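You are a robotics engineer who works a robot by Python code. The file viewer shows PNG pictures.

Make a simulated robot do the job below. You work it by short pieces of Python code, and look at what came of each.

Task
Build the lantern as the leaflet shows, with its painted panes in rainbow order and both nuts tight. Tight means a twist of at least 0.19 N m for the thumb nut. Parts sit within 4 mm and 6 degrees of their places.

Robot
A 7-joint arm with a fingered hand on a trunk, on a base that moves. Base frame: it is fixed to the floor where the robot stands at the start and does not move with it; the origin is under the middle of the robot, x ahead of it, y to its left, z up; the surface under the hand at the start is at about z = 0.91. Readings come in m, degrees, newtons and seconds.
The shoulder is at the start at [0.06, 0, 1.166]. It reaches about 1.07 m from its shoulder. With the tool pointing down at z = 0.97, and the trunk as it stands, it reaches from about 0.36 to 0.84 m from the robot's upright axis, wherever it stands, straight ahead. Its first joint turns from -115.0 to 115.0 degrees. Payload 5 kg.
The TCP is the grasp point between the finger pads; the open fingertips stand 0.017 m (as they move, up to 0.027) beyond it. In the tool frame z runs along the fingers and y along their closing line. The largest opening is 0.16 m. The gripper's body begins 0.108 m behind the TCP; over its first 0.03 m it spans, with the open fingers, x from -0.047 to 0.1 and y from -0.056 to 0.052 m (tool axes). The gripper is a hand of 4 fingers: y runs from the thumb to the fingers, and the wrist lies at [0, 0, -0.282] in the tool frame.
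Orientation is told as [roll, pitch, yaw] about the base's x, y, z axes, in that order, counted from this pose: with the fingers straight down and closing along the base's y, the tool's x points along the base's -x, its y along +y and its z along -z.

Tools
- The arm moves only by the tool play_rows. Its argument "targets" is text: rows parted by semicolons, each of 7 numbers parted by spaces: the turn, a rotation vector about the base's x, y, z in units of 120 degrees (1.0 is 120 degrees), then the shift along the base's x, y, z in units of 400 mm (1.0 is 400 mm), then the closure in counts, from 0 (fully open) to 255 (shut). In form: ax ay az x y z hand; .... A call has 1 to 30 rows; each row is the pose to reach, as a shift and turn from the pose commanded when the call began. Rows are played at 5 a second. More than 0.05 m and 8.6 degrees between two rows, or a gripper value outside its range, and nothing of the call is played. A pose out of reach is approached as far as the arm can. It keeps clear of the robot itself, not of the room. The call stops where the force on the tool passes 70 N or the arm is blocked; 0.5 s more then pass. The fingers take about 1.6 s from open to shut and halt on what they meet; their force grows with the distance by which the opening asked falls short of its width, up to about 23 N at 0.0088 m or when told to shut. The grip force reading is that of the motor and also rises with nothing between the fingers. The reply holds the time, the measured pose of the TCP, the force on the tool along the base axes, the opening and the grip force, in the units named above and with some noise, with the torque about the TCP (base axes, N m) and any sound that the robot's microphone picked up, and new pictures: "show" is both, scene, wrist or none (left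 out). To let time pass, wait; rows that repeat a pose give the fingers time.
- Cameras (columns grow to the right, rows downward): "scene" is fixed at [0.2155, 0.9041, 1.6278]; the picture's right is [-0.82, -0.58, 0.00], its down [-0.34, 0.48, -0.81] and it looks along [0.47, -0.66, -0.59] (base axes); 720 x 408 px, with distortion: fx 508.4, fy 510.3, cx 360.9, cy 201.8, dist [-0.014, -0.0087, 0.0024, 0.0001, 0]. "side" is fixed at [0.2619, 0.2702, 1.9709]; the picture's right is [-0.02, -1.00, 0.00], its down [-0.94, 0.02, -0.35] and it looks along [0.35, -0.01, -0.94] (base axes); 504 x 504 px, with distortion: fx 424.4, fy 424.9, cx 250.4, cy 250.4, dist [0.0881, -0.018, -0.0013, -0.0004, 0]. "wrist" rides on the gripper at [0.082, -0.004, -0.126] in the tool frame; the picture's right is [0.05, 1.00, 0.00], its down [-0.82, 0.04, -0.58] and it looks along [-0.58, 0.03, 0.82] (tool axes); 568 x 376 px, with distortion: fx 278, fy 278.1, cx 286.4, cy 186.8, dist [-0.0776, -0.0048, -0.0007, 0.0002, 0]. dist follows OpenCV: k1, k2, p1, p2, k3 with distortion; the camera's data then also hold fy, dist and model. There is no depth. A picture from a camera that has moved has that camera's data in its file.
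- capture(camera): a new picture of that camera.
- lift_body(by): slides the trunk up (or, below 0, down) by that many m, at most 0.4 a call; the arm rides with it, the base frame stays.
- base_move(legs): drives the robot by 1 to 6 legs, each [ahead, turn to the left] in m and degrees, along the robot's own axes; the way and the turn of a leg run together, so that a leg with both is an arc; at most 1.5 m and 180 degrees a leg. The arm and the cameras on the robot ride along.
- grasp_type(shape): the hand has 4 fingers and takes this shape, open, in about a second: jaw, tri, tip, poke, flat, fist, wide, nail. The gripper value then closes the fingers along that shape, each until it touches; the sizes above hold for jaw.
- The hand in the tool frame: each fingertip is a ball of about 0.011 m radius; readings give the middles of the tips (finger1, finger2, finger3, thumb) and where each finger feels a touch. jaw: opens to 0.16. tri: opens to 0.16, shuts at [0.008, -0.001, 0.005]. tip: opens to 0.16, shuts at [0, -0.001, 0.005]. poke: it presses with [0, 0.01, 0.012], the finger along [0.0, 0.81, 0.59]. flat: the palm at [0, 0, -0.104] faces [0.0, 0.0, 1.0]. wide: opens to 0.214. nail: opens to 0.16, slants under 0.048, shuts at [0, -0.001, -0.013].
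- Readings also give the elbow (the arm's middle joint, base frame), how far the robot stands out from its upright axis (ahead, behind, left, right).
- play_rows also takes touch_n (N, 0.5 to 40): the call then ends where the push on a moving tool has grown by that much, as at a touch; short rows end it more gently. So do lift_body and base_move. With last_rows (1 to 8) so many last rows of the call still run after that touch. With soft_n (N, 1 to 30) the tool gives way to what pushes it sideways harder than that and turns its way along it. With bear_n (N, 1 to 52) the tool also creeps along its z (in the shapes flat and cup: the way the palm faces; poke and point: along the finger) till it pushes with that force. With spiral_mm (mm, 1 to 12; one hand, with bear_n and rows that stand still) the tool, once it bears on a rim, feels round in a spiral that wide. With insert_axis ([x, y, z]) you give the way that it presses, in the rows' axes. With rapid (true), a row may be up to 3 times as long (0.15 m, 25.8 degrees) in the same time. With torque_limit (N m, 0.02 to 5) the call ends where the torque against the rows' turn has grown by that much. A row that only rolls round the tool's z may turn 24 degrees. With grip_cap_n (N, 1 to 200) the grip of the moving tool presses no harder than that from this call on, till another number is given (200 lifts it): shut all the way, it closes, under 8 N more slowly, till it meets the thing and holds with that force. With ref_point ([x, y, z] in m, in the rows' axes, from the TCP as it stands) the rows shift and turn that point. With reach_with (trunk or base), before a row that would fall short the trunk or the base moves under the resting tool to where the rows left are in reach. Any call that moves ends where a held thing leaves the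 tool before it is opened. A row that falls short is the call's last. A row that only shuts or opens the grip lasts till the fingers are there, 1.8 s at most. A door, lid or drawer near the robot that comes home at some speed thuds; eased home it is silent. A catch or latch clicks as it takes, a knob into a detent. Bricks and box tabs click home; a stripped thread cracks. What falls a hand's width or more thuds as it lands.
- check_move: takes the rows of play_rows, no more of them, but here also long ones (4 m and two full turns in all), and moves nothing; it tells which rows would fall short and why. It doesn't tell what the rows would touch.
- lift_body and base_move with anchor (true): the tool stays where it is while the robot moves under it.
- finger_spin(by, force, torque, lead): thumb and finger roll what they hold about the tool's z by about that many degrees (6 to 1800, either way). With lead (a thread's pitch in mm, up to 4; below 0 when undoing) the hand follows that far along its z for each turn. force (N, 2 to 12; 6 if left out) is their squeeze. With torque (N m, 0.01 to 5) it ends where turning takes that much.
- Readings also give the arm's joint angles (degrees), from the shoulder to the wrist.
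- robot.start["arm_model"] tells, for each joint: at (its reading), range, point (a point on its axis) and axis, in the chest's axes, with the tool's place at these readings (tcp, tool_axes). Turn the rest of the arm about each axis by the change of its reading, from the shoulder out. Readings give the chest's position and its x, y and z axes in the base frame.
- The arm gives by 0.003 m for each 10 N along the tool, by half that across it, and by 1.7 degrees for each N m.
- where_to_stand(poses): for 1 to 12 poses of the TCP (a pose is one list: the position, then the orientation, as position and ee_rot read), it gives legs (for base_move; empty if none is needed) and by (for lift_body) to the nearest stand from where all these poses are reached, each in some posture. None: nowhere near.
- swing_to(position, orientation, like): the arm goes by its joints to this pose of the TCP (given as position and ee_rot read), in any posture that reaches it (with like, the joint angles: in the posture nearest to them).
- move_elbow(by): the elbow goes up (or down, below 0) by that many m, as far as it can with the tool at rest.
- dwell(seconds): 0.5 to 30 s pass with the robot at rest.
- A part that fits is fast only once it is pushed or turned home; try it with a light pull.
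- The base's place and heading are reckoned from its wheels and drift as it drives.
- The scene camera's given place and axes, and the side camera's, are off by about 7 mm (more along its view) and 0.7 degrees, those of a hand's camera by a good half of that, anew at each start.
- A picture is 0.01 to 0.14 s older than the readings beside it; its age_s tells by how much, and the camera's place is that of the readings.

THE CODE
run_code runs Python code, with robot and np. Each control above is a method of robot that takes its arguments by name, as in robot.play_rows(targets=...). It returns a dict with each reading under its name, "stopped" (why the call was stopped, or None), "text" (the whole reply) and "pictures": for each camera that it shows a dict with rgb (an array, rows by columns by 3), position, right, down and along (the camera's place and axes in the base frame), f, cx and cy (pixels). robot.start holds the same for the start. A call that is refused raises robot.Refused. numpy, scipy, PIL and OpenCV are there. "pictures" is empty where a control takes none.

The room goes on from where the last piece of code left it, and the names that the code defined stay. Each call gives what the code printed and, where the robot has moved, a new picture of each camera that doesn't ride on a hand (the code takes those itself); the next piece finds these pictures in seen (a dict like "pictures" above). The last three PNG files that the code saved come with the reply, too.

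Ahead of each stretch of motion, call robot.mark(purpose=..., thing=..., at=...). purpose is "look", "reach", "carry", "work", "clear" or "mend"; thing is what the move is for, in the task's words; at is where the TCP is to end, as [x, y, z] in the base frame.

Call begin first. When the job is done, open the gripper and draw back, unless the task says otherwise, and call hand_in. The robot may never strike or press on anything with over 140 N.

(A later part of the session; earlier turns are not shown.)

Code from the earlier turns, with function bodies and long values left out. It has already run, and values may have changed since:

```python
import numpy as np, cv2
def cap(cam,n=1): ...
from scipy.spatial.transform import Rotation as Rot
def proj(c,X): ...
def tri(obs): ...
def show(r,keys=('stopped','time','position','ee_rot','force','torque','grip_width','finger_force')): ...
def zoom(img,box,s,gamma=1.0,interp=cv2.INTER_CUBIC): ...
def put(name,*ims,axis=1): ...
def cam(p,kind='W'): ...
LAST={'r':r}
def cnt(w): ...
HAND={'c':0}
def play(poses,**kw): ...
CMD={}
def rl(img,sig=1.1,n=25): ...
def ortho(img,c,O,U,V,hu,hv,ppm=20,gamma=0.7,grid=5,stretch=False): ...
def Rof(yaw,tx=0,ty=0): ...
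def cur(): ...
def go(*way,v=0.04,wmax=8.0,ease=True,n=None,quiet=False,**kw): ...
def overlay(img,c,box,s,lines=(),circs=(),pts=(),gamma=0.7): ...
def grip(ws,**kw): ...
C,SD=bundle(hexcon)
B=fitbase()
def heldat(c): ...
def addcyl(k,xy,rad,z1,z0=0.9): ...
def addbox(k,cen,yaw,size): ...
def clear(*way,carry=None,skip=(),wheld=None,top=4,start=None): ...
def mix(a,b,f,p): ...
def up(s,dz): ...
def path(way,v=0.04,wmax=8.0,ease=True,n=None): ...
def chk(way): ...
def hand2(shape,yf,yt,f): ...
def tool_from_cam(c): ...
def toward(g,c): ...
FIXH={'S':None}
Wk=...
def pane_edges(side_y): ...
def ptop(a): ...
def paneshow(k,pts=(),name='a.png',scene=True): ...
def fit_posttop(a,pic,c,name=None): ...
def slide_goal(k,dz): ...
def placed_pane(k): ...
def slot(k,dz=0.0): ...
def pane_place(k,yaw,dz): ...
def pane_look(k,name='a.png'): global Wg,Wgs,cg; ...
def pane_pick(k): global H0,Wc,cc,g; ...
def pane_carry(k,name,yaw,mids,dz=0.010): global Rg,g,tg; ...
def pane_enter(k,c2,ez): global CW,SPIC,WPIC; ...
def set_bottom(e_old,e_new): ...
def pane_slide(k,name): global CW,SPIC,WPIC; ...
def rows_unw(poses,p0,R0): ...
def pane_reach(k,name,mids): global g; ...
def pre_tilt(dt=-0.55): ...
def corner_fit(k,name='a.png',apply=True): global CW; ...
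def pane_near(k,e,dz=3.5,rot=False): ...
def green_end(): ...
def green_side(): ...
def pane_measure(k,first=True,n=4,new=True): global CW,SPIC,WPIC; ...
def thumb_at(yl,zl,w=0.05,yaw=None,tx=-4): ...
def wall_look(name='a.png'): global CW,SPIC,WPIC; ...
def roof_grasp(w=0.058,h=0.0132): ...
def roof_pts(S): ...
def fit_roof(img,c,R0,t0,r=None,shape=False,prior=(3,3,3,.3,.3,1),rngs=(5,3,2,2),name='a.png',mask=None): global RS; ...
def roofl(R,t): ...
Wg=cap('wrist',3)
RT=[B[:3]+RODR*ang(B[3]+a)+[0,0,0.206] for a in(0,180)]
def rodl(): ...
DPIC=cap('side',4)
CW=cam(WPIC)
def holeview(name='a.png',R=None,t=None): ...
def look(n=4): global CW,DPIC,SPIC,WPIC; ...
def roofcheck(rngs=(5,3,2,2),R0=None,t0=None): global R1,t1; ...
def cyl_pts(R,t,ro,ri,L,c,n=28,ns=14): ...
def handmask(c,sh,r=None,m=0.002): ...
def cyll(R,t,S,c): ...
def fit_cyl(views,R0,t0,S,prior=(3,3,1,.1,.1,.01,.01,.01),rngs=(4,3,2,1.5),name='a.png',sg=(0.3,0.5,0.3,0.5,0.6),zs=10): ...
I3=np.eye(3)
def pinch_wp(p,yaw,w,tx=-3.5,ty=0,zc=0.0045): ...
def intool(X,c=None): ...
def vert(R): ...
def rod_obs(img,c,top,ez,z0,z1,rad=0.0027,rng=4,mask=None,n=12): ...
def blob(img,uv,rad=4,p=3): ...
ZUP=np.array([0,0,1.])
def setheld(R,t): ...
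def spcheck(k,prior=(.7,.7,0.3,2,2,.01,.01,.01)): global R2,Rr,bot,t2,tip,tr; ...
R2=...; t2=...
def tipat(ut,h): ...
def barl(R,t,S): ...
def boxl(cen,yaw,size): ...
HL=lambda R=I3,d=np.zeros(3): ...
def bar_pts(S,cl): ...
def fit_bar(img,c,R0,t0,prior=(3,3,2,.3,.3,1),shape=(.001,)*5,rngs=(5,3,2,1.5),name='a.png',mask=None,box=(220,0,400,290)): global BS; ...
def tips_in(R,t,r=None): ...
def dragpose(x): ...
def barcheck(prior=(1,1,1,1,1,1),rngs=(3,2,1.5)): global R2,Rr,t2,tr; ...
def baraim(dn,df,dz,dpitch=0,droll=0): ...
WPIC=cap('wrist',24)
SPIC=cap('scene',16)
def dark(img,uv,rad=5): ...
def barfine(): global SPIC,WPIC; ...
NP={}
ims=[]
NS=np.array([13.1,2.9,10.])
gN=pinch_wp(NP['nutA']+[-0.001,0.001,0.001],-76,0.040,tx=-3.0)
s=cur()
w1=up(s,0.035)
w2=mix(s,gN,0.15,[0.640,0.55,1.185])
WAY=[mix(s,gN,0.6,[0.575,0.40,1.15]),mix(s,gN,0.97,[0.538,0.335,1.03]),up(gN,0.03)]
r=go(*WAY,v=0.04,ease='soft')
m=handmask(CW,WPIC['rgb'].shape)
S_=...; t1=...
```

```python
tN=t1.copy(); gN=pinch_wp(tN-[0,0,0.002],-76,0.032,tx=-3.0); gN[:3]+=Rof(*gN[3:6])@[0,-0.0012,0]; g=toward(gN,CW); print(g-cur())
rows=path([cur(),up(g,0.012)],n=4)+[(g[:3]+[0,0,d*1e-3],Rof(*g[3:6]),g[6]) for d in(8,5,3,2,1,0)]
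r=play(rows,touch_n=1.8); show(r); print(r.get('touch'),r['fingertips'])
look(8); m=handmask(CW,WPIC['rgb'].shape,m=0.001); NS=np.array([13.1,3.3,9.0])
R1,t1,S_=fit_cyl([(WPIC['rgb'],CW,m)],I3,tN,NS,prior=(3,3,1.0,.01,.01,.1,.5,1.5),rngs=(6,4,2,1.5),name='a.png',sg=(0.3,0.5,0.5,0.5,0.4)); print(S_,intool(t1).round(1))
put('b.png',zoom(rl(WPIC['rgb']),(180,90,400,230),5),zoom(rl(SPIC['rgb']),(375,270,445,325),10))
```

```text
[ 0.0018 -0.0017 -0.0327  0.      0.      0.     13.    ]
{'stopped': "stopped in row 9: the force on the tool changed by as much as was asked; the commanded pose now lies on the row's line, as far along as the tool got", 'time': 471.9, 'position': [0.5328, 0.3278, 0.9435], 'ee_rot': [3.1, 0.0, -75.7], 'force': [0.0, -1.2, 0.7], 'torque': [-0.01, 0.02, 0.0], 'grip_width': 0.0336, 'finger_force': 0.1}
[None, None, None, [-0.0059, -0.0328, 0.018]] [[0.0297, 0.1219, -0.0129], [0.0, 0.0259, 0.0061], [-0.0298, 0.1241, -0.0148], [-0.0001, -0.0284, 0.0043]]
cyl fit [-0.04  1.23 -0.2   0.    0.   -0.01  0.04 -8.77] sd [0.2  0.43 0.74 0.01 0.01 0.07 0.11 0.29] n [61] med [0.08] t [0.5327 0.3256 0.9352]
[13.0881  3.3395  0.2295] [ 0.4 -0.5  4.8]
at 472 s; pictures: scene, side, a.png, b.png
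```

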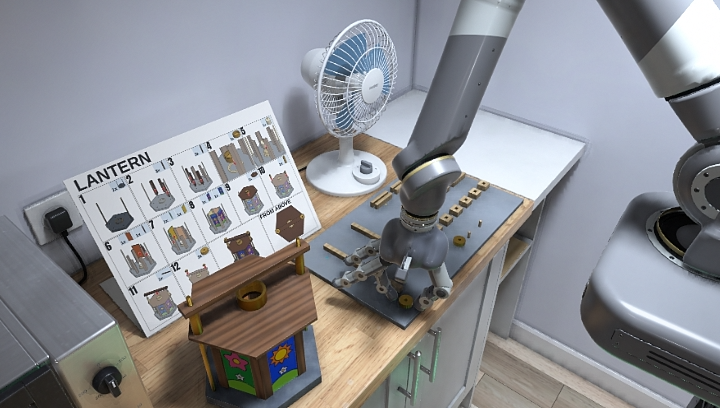

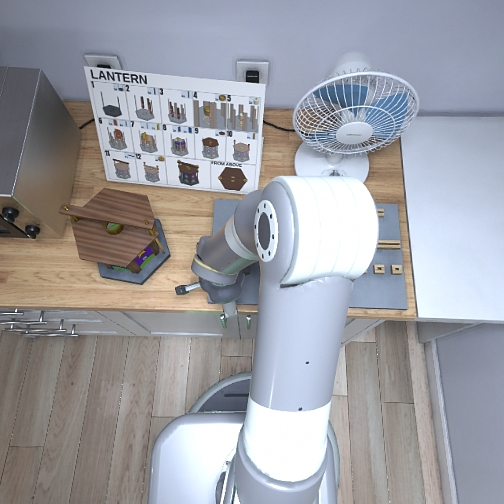

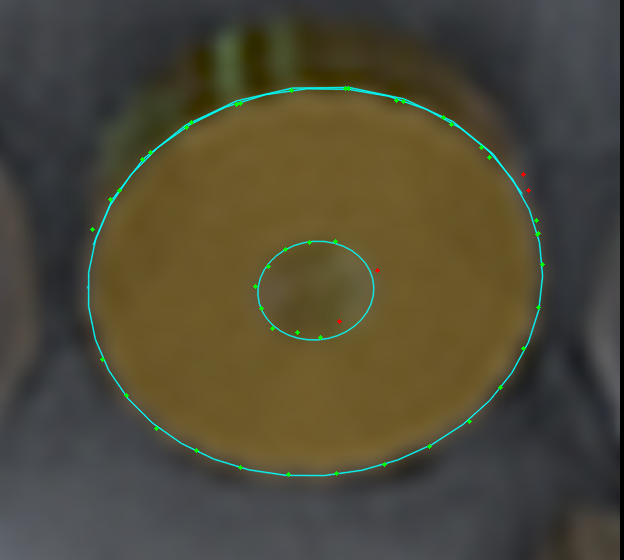

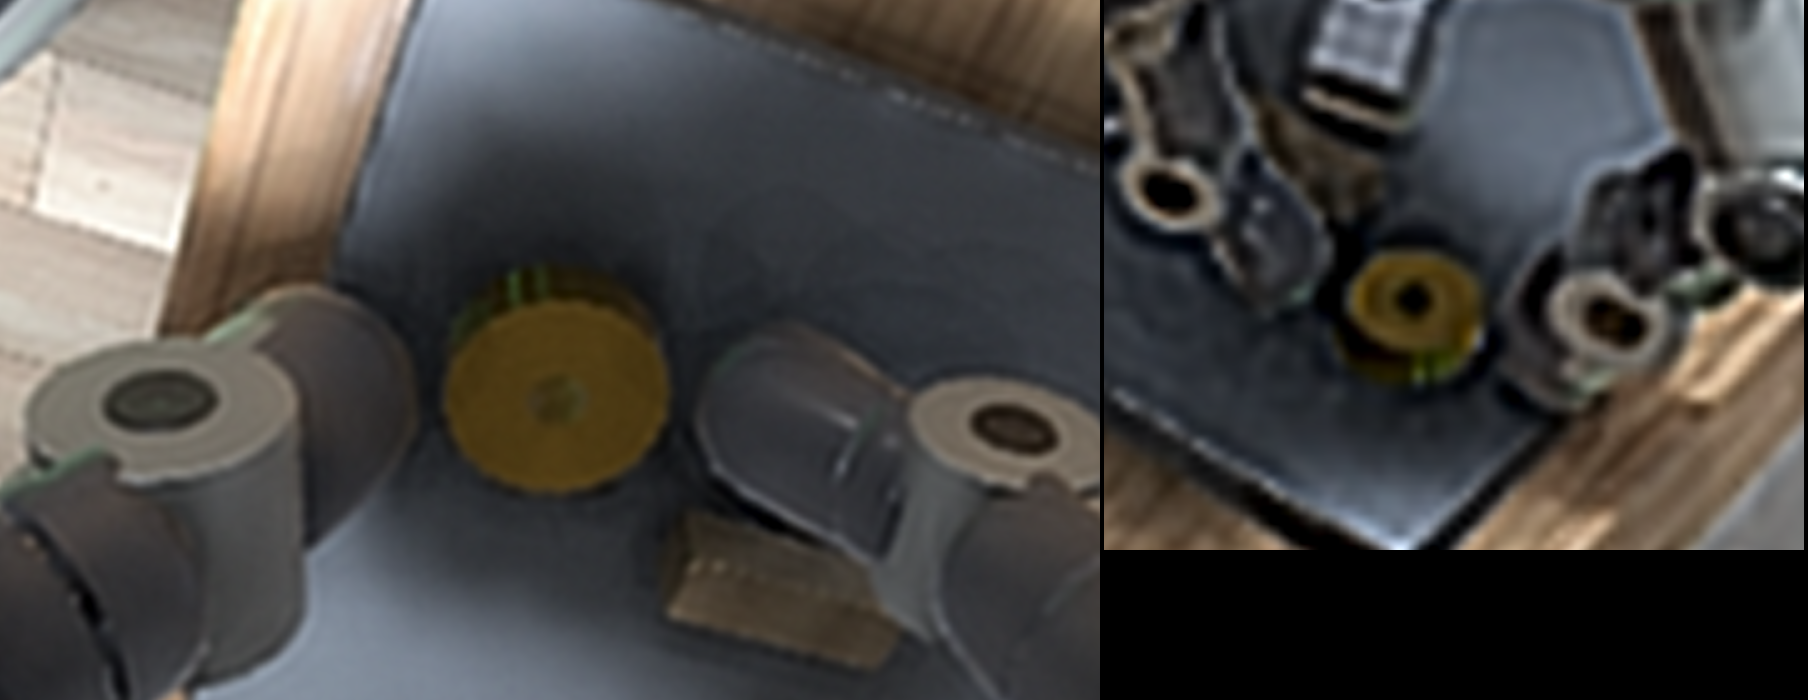

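```python
r=grip([0.026,0.016],grip_cap_n=10)
look(8); m=handmask(CW,WPIC['rgb'].shape,m=-0.001); NS=np.array([13.1,3.3,9.0]); NSG=(0.3,0.6,99,99,0.3)
R2,t2,_=fit_cyl([(WPIC['rgb'],CW,m)],I3,t1,NS,prior=(3,3,1.0,4,4,.01,.3,.01),rngs=(5,3,2,1.5),name='a.png',sg=NSG); print(intool(t2).round(1))
put('b.png',zoom(rl(WPIC['rgb']),(180,90,400,230),5),zoom(rl(cap('scene',6)['rgb']),(375,270,445,325),10))
```

```text
{'stopped': None, 'time': 473.2, 'position': [0.5323, 0.3279, 0.9424], 'ee_rot': [3.1, 0.0, -75.5], 'force': [0.4, -0.2, 1.6], 'torque': [0.02, -0.01, -0.01], 'grip_width': 0.0241, 'finger_force': 9.9}
[[0.0306, 0.105, 0.0001], [-0.0006, 0.0183, 0.0047], [-0.0303, 0.1023, 0.0012], [-0.0004, -0.0234, 0.0028]] {'touch': [None, [-0.0009, 0.0103, 0.0083], None, [0.0016, -0.013, 0.006]]}
cyl fit [-0.4  -0.95 -0.13 -1.71  2.81 -0.   -0.22  0.  ] sd [0.22 0.47 0.83 0.92 0.9  0.01 0.13 0.01] n [26] med [0.1] t [0.5323 0.3247 0.935 ]
[-0.2 -0.8  5.8]
at 473 s; pictures: scene, side, a.png, b.png
```

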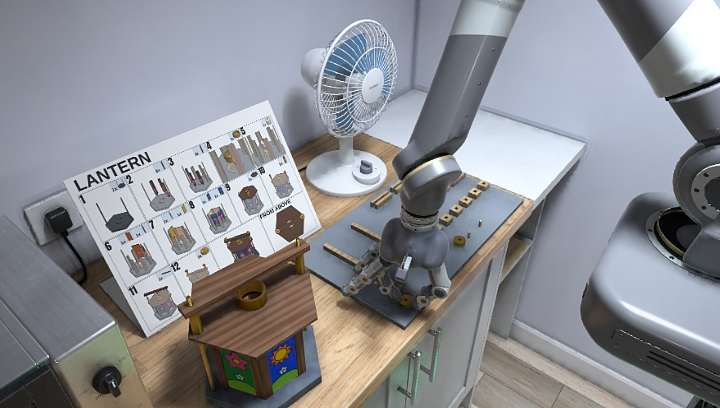

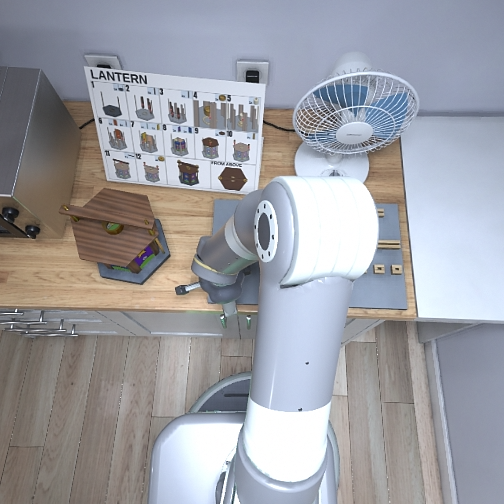

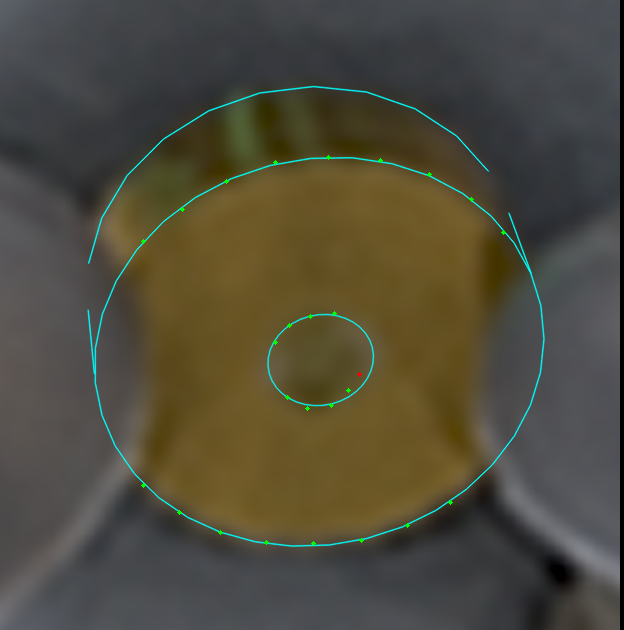

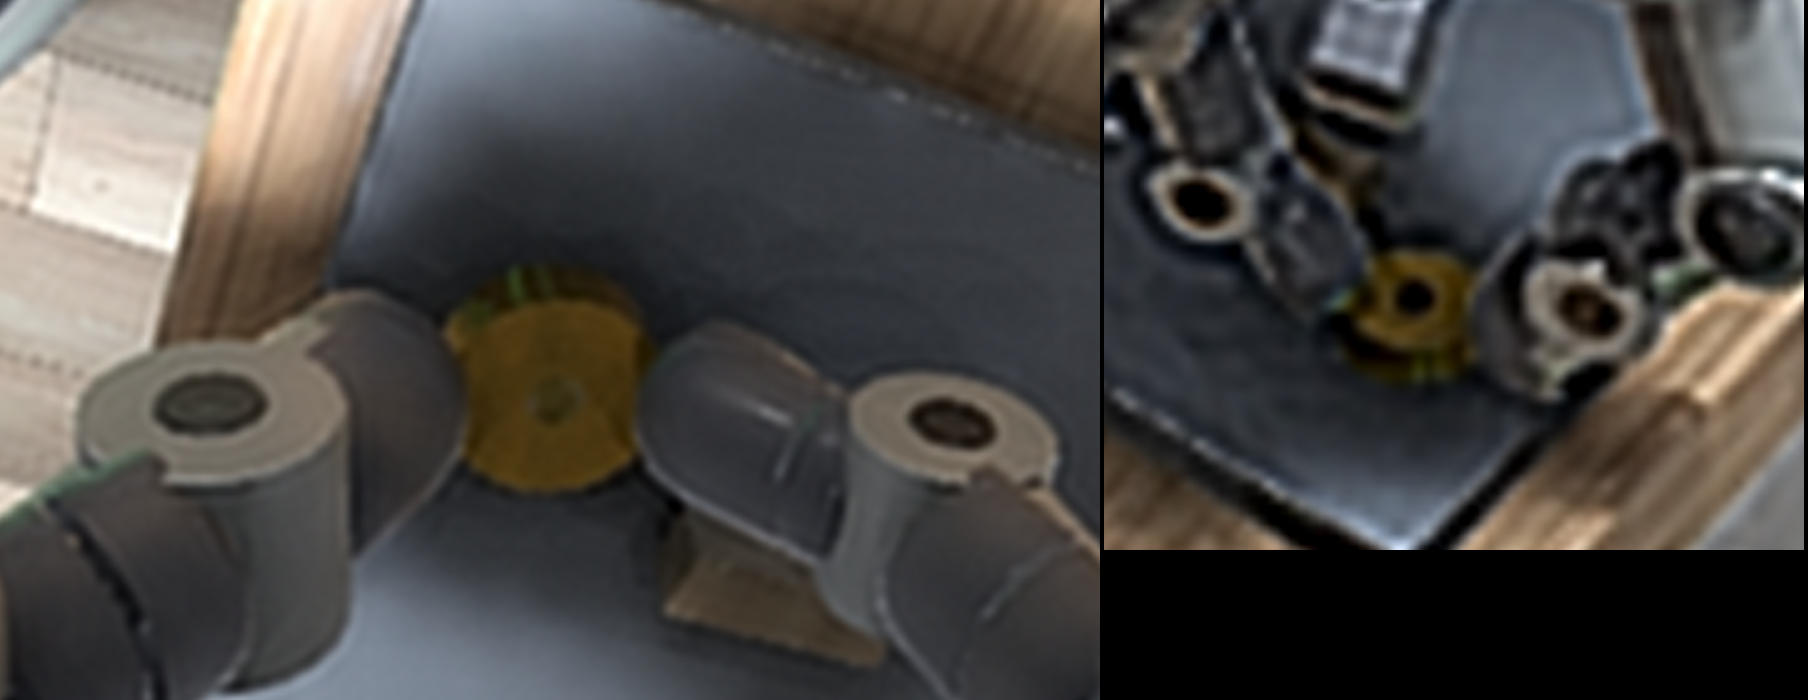

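```python
setheld(I3,t2); q0=intool(t2)
robot.mark(purpose='carry',thing='thumb nut',at=[0.678,0.656,1.152])
s=cur(); r=play([(s[:3]+[0,0,d*1e-3],CMD['R'],s[6]) for d in(2,5,8,10)]); show(r); print(r.get('touch'),r['fingertips'])
def nutfit(prior=(1.5,1.5,1.0,3,3,.01,.01,.01),name='a.png'):
    global R2,t2
    m=handmask(CW,WPIC['rgb'].shape,m=-0.001); R0,t0=heldat(CW)
    R2,t2,_=fit_cyl([(WPIC['rgb'],CW,m)],R0,t0,NS,prior=prior,rngs=(4,3,2,1.5),name=name,sg=NSG); setheld(R2,t2); print('in tool',intool(t2).round(1),'tilt',np.degrees(R2[:2,2]).round(1))
look(8); nutfit()
put('b.png',zoom(rl(WPIC['rgb']),(180,90,400,230),5),zoom(rl(SPIC['rgb']),(375,270,445,325),10))
```

```text
{'stopped': None, 'time': 474.5, 'position': [0.5324, 0.327, 0.9519], 'ee_rot': [3.1, 0.0, -75.7], 'force': [-0.7, -0.8, -0.8], 'torque': [0.01, 0.02, 0.02], 'grip_width': 0.0179, 'finger_force': 7.9}
[None, [-0.0026, 0.0134, 0.0161], None, [0.0006, -0.0096, 0.008]] [[0.0297, 0.0996, 0.0024], [0.0, 0.0153, 0.0047], [-0.0299, 0.096, 0.0041], [0.0001, -0.0197, 0.0018]]
cyl fit [ 1.62  2.11  0.35 -4.93  1.61  0.    0.    0.  ] sd [0.25 0.5  0.87 1.34 1.57 0.01 0.01 0.01] n [18] med [0.22] t [0.5343 0.3272 0.9436]
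in tool [1.4 1.3 5.6] tilt [1.8 4.8]
at 475 s; pictures: scene, side, a.png, b.png
```

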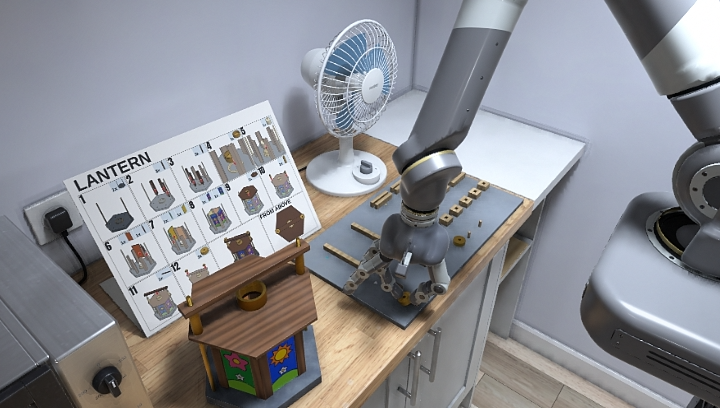

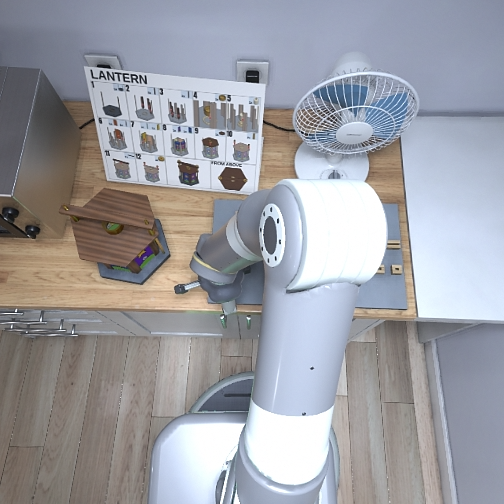

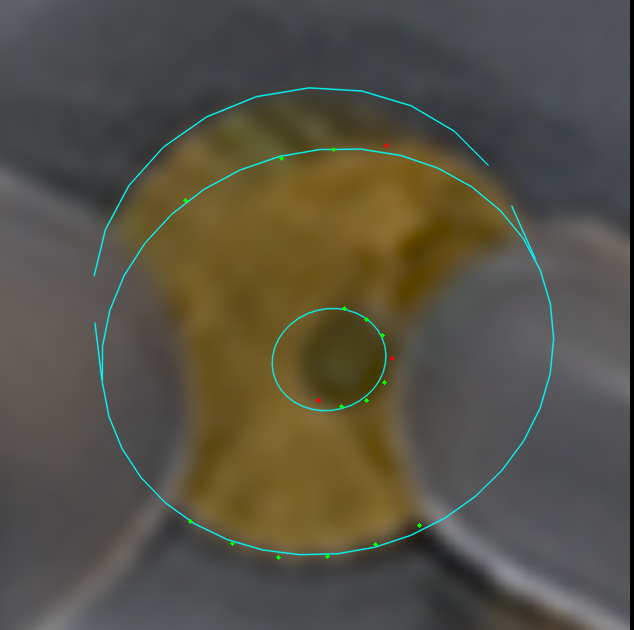

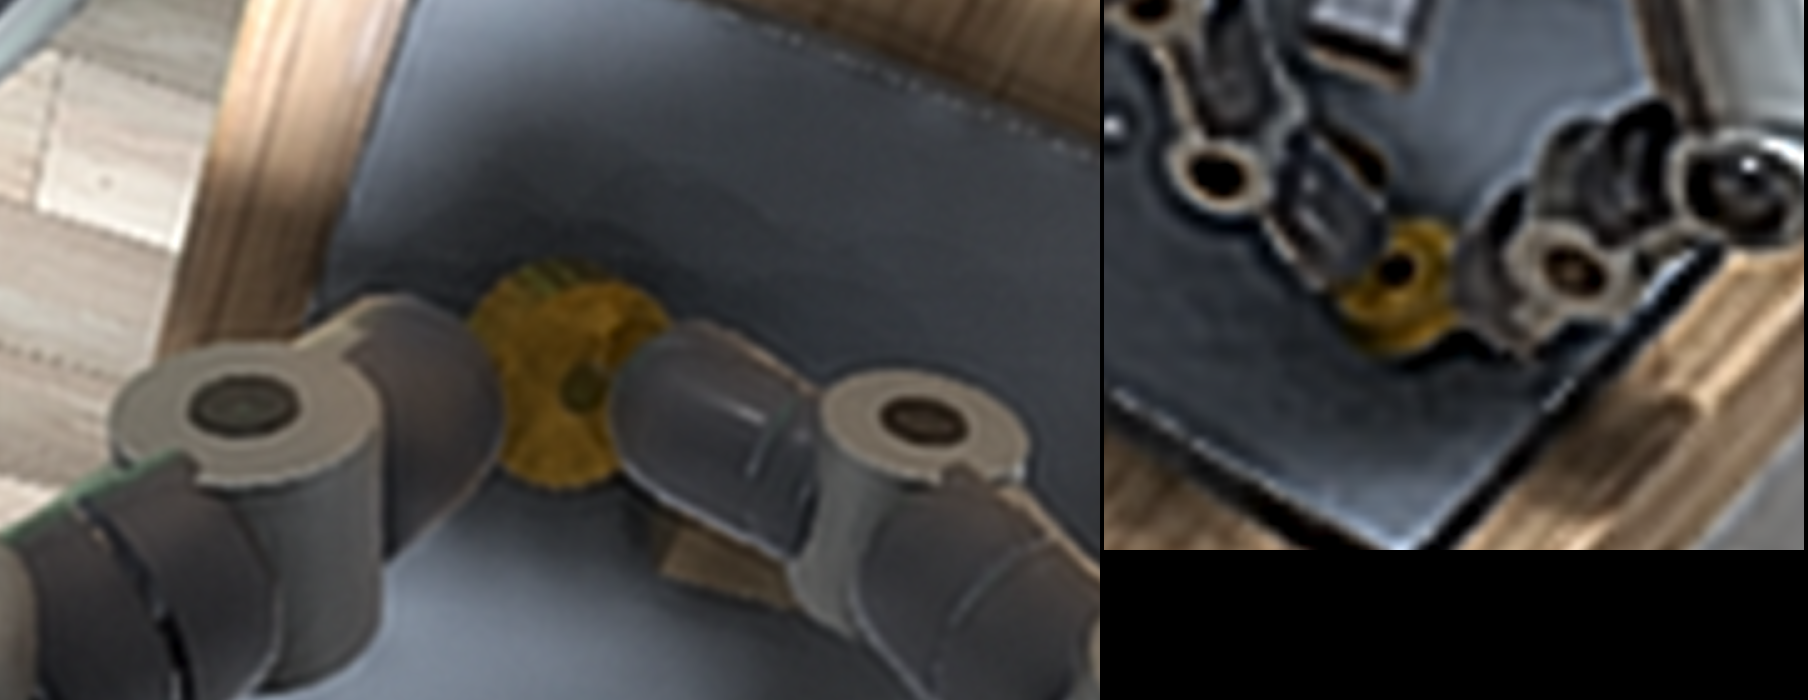

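```python
look(16)
put('a.png',zoom(rl(WPIC['rgb'],1.0,25),(255,125,335,200),11,0.6),zoom(rl(SPIC['rgb'],1.0,25),(388,282,424,316),24,0.6))
m=handmask(CW,WPIC['rgb'].shape,m=-0.001); R0,t0=heldat(CW); p,Rt=tool_from_cam(CW)
Rq=Rot.from_rotvec(np.radians(-20)*Rt[:,0]*np.sign(Rt[:,0]@np.cross(ZUP,Rt[:,1]))*-1).as_matrix(); print(Rq[:,2],Rt[:,1])
X,res=tri([(CW,np.array([296.5,167.8])),(C['S'],np.array([375+(1397-1104)/10-0.5,270+270/10-0.5]))]); print('hole',X,res,intool(X))
Rn,tn,_=fit_cyl([(WPIC['rgb'],CW,m)],Rq,X,NS,prior=(1.5,1.5,1.5,10,10,.01,.01,.01),rngs=(4,3,2,1.5),name='b.png',sg=(0.3,0.4,0.5,0.5,0.5)); print(np.degrees(Rn[:2,2]),tn)
low=tn-0.0095*Rn[:,2]; print('underside centre',low,'lowest rim',low[2]-0.0131*np.hypot(*Rn[:2,2]))
```

```text
[0.3314 0.0848 0.9397] [0.9675 0.2471 0.0534]
hole [0.537  0.3243 0.9381] [-0.0165  0.0052 -0.0529  0.0023] [-2.1145  2.8951 11.1278]
cyl fit [-1.37  1.41  1.86 -9.6   3.72  0.   -0.    0.  ] sd [0.32 0.26 0.5  1.02 1.74 0.01 0.01 0.01] n [45] med [0.21] t [0.5363 0.3258 0.9402]
[22.0292 14.2401] [0.5363 0.3258 0.9402]
underside centre [0.5326 0.3235 0.9318] lowest rim 0.9257583976614967
at 475 s; pictures: a.png, b.png
```

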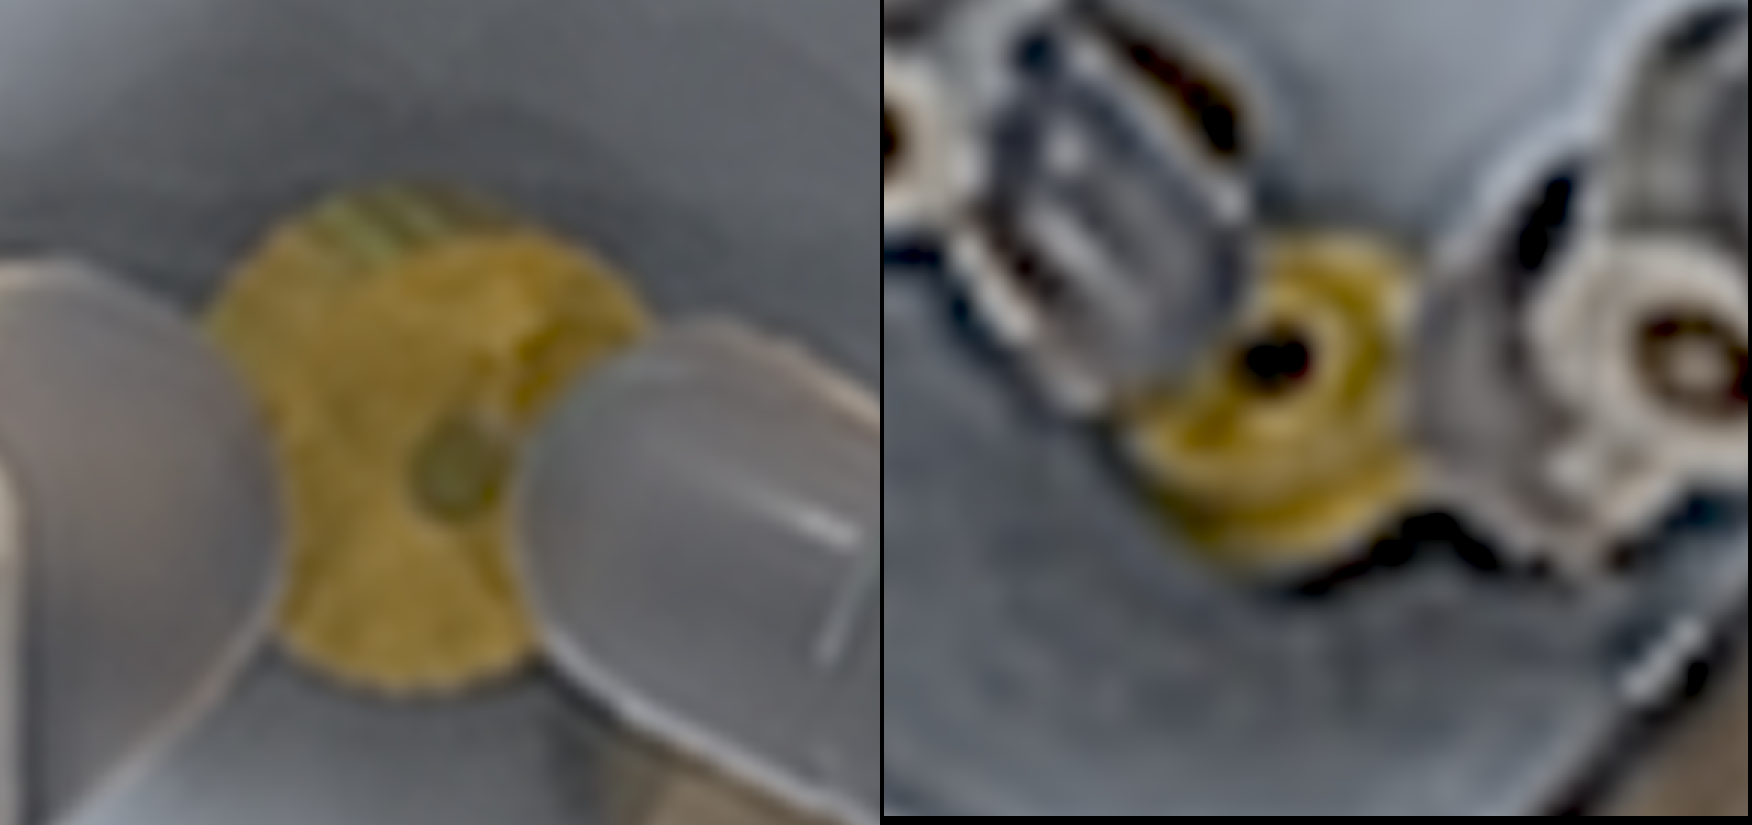

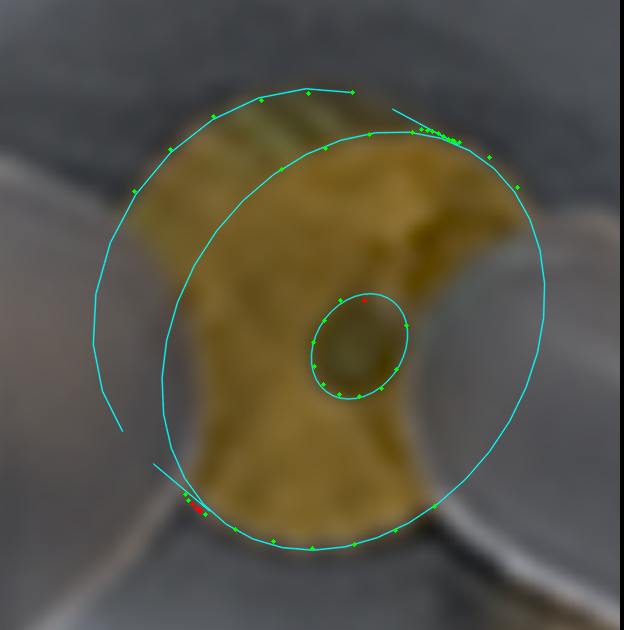

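```python
robot.mark(purpose='mend',thing='thumb nut',at=[0.5324,0.327,0.972])
s=cur(); rows=[(s[:3]+[0,0,-d*1e-3],CMD['R'],cnt(w)) for d,w in((1.5,0.016),(3.5,0.021),(5.5,0.026),(6.5,0.031),(6.5,0.038))]
r=play(rows,grip_cap_n=200); show(r); print(r.get('touch'))
look(8); m=handmask(CW,WPIC['rgb'].shape,m=0.001)
R1,t1,S_=fit_cyl([(WPIC['rgb'],CW,m)],I3,tN,NS,prior=(3,3,1.0,3,3,.01,.3,.01),rngs=(6,4,2,1.5),name='a.png',sg=NSG); print(intool(t1).round(1))
put('b.png',zoom(rl(WPIC['rgb']),(180,90,400,230),5),zoom(rl(SPIC['rgb']),(375,270,445,325),10))
```

```text
{'stopped': None, 'time': 476.3, 'position': [0.5331, 0.3265, 0.946], 'ee_rot': [3.1, -0.1, -75.6], 'force': [0.1, 0.1, 0.4], 'torque': [-0.02, -0.03, 0.0], 'grip_width': 0.0378, 'finger_force': 0.0}
None
cyl fit [-0.42 -0.25 -0.59  0.71 -0.08 -0.    0.01  0.  ] sd [0.15 0.32 0.58 0.69 0.75 0.01 0.11 0.01] n [42] med [0.16] t [0.5323 0.3241 0.9348]
[ 0.5 -2.   8.4]
at 476 s; pictures: scene, side, a.png, b.png
```

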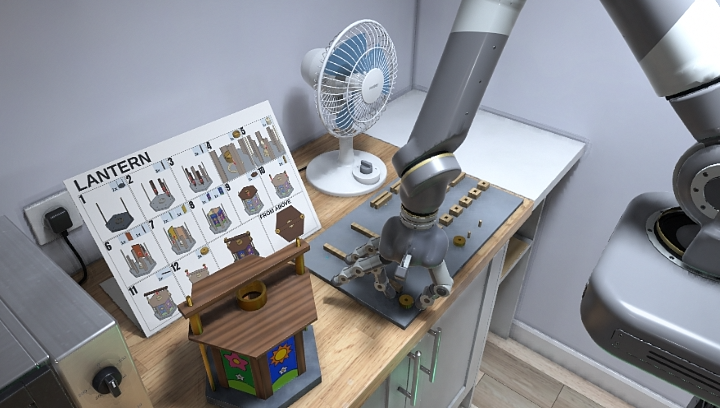

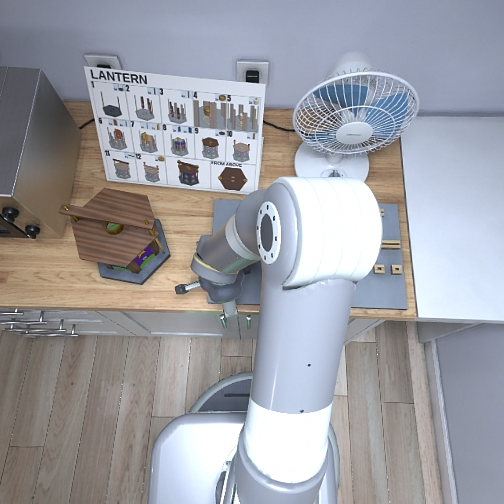

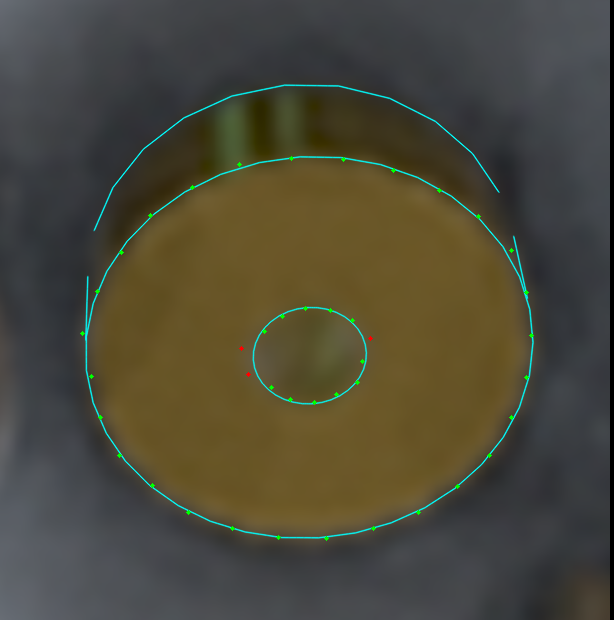

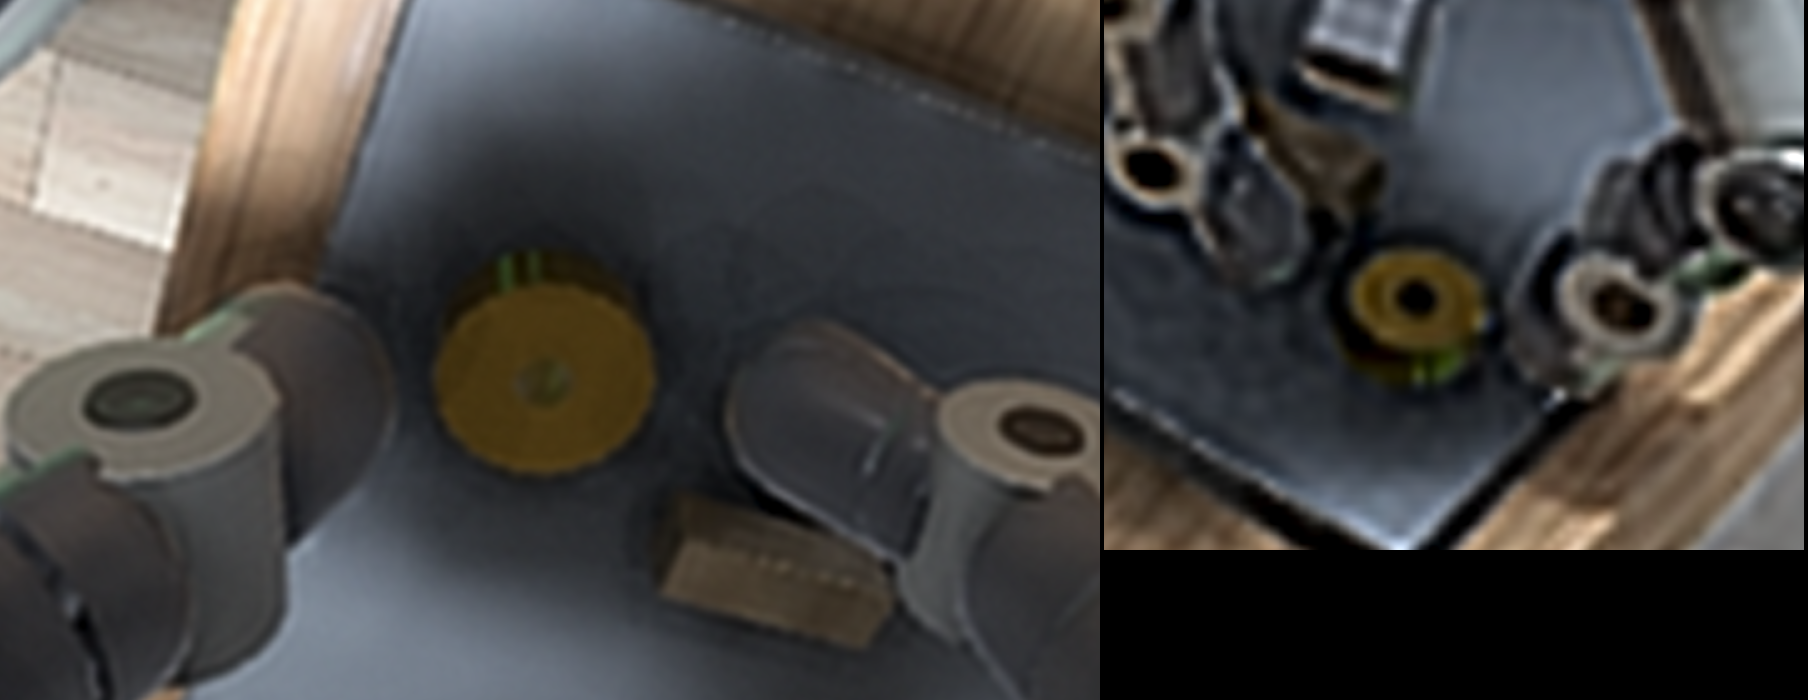

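```python
tN=t1.copy(); s=cur(); g=up(s,0.026); g[4]=0
r=go(g,n=3)
r=robot.grasp_type(shape='nail'); LAST['r']=r; HAND['c']=0; show(r)
robot.mark(purpose='reach',thing='thumb nut',at=[0.5324,0.327,0.925])
r=grip([0.037])
look(8); m=handmask(CW,WPIC['rgb'].shape,m=0.001)
R1,t1,S_=fit_cyl([(WPIC['rgb'],CW,m)],I3,tN,NS,prior=(3,3,1.0,.1,.1,.01,.3,.01),rngs=(6,4,2,1.5),name=None,sg=NSG); print(intool(t1).round(1))
put('b.png',zoom(rl(WPIC['rgb']),(160,70,420,260),4,0.7),zoom(rl(SPIC['rgb']),(355,250,455,325),9,0.7))
```

```text
{'stopped': None, 'time': 477.4, 'position': [0.5332, 0.3246, 0.9722], 'ee_rot': [0.0, -0.1, -75.6], 'force': [-0.1, -0.7, 0.4], 'torque': [0.0, -0.03, 0.01], 'grip_width': 0.0384, 'finger_force': 0.1}
{'stopped': None, 'time': 478.3, 'position': [0.5325, 0.3262, 0.9719], 'ee_rot': [0.0, 0.0, -75.6], 'force': [-0.4, 0.3, 0.0], 'torque': [-0.02, 0.03, 0.0], 'grip_width': 0.1601, 'finger_force': 0.1}
{'stopped': None, 'time': 481.3, 'position': [0.5325, 0.3262, 0.9719], 'ee_rot': [0.0, 0.0, -75.6], 'force': [1.1, 0.0, -0.5], 'torque': [0.01, 0.01, -0.01], 'grip_width': 0.0373, 'finger_force': 0.1}
[[0.0305, 0.1234, -0.0126], [-0.0001, 0.0284, -0.0122], [-0.0303, 0.1246, -0.0154], [-0.0001, -0.0313, -0.0136]] {}
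cyl fit [ 0.44  1.07 -0.26  0.01 -0.01 -0.    0.29  0.  ] sd [0.1  0.24 0.5  0.1  0.1  0.01 0.11 0.01] n [42] med [0.16] t [0.5327 0.3252 0.9345]
[ 1.1 -0.9 35.7]
at 481 s; pictures: scene, side, b.png
```

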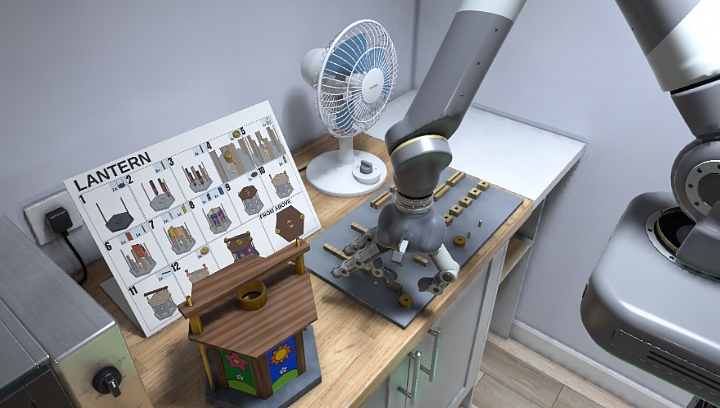

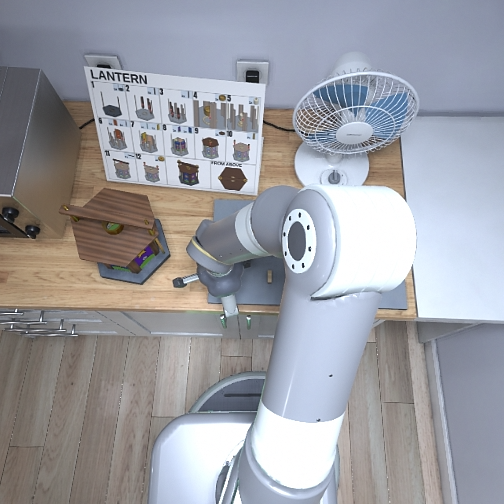

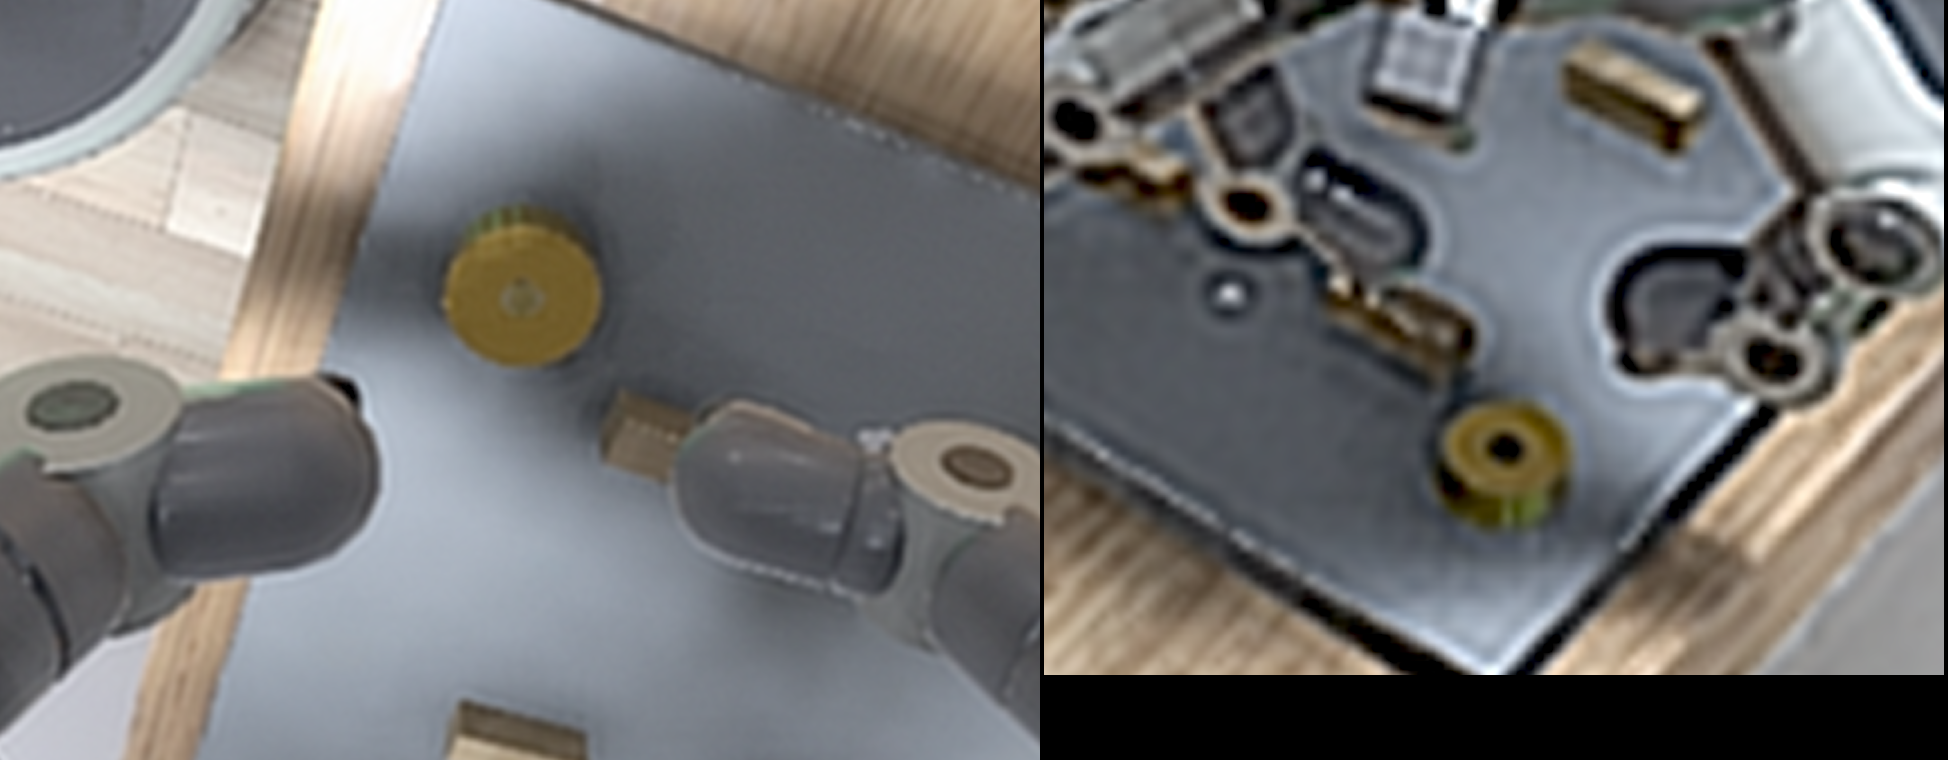

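```python
import inspect
print(cur())
print({k:v for k,v in LAST['r'].items() if k not in('pictures','text')})
print(LAST['r']['text'])
```

```text
[  0.5328   0.3278   0.973  -75.7      0.       0.     196.    ]
{'stopped': None, 'time': 481.3, 'position': [0.5325, 0.3262, 0.9719], 'ee_rot': [0.0, 0.0, -75.6], 'force': [1.1, 0.0, -0.5], 'mean force': [0.05, -0.05, -0.07], 'torque': [0.01, 0.01, -0.01], 'grip_width': 0.0373, 'finger_force': 0.1, 'shape': 'nail', 'fingertips': [[0.0305, 0.1234, -0.0126], [-0.0001, 0.0284, -0.0122], [-0.0303, 0.1246, -0.0154], [-0.0001, -0.0313, -0.0136]], 'joint angles': [18.8, 39.0, 34.1, 130.4, -61.9, 29.9, 37.3], 'elbow': [0.4071, 0.174, 1.5974], "joints allow a turn about the tool's z of": [260.0, -210.0], 'trunk travel left (down, up)': [-0.927, 0.063], 'robot x, y, heading': [0.0871, 0.25, -1.3], 'stands out': [0.59, 0.302, 0.345, 0.345], 'chest position': [0.0864, 0.2493, 1.3179], 'chest axes': [[0.9998, -0.0186, -0.0001], [0.0186, 0.9998, -0.0001], [0.0001, 0.0001, 1.0]]}
time: 481.3
position: [0.5325, 0.3262, 0.9719]
ee_rot: [0.0, 0.0, -75.6]
force: [1.1, 0.0, -0.5]
mean force: [0.05, -0.05, -0.07]
torque: [0.01, 0.01, -0.01]
grip_width: 0.0373
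finger_force: 0.1
shape: nail
fingertips: [[0.0305, 0.1234, -0.0126], [-0.0001, 0.0284, -0.0122], [-0.0303, 0.1246, -0.0154], [-0.0001, -0.0313, -0.0136]]
joint angles: [18.8, 39.0, 34.1, 130.4, -61.9, 29.9, 37.3]
elbow: [0.4071, 0.174, 1.5974]
joints allow a turn about the tool's z of: [260.0, -210.0]
trunk travel left (down, up): [-0.927, 0.063]
robot x, y, heading: [0.0871, 0.25, -1.3]
stands out: [0.59, 0.302, 0.345, 0.345]
chest position: [0.0864, 0.2493, 1.3179]
chest axes: [[0.9998, -0.0186, -0.0001], [0.0186, 0.9998, -0.0001], [0.0001, 0.0001, 1.0]]
at 481 s; pictures: none, as the robot has not moved
```

```python
look(6)
put('a.png',zoom(WPIC['rgb'],(0,0,568,376),2.5,0.8))
put('b.png',zoom(SPIC['rgb'],(0,0,720,408),2.2,0.8))
put('c.png',zoom(DPIC['rgb'],(0,0,504,504),2.5,0.8))
```

```text
at 481 s; pictures: a.png, b.png, c.png
```

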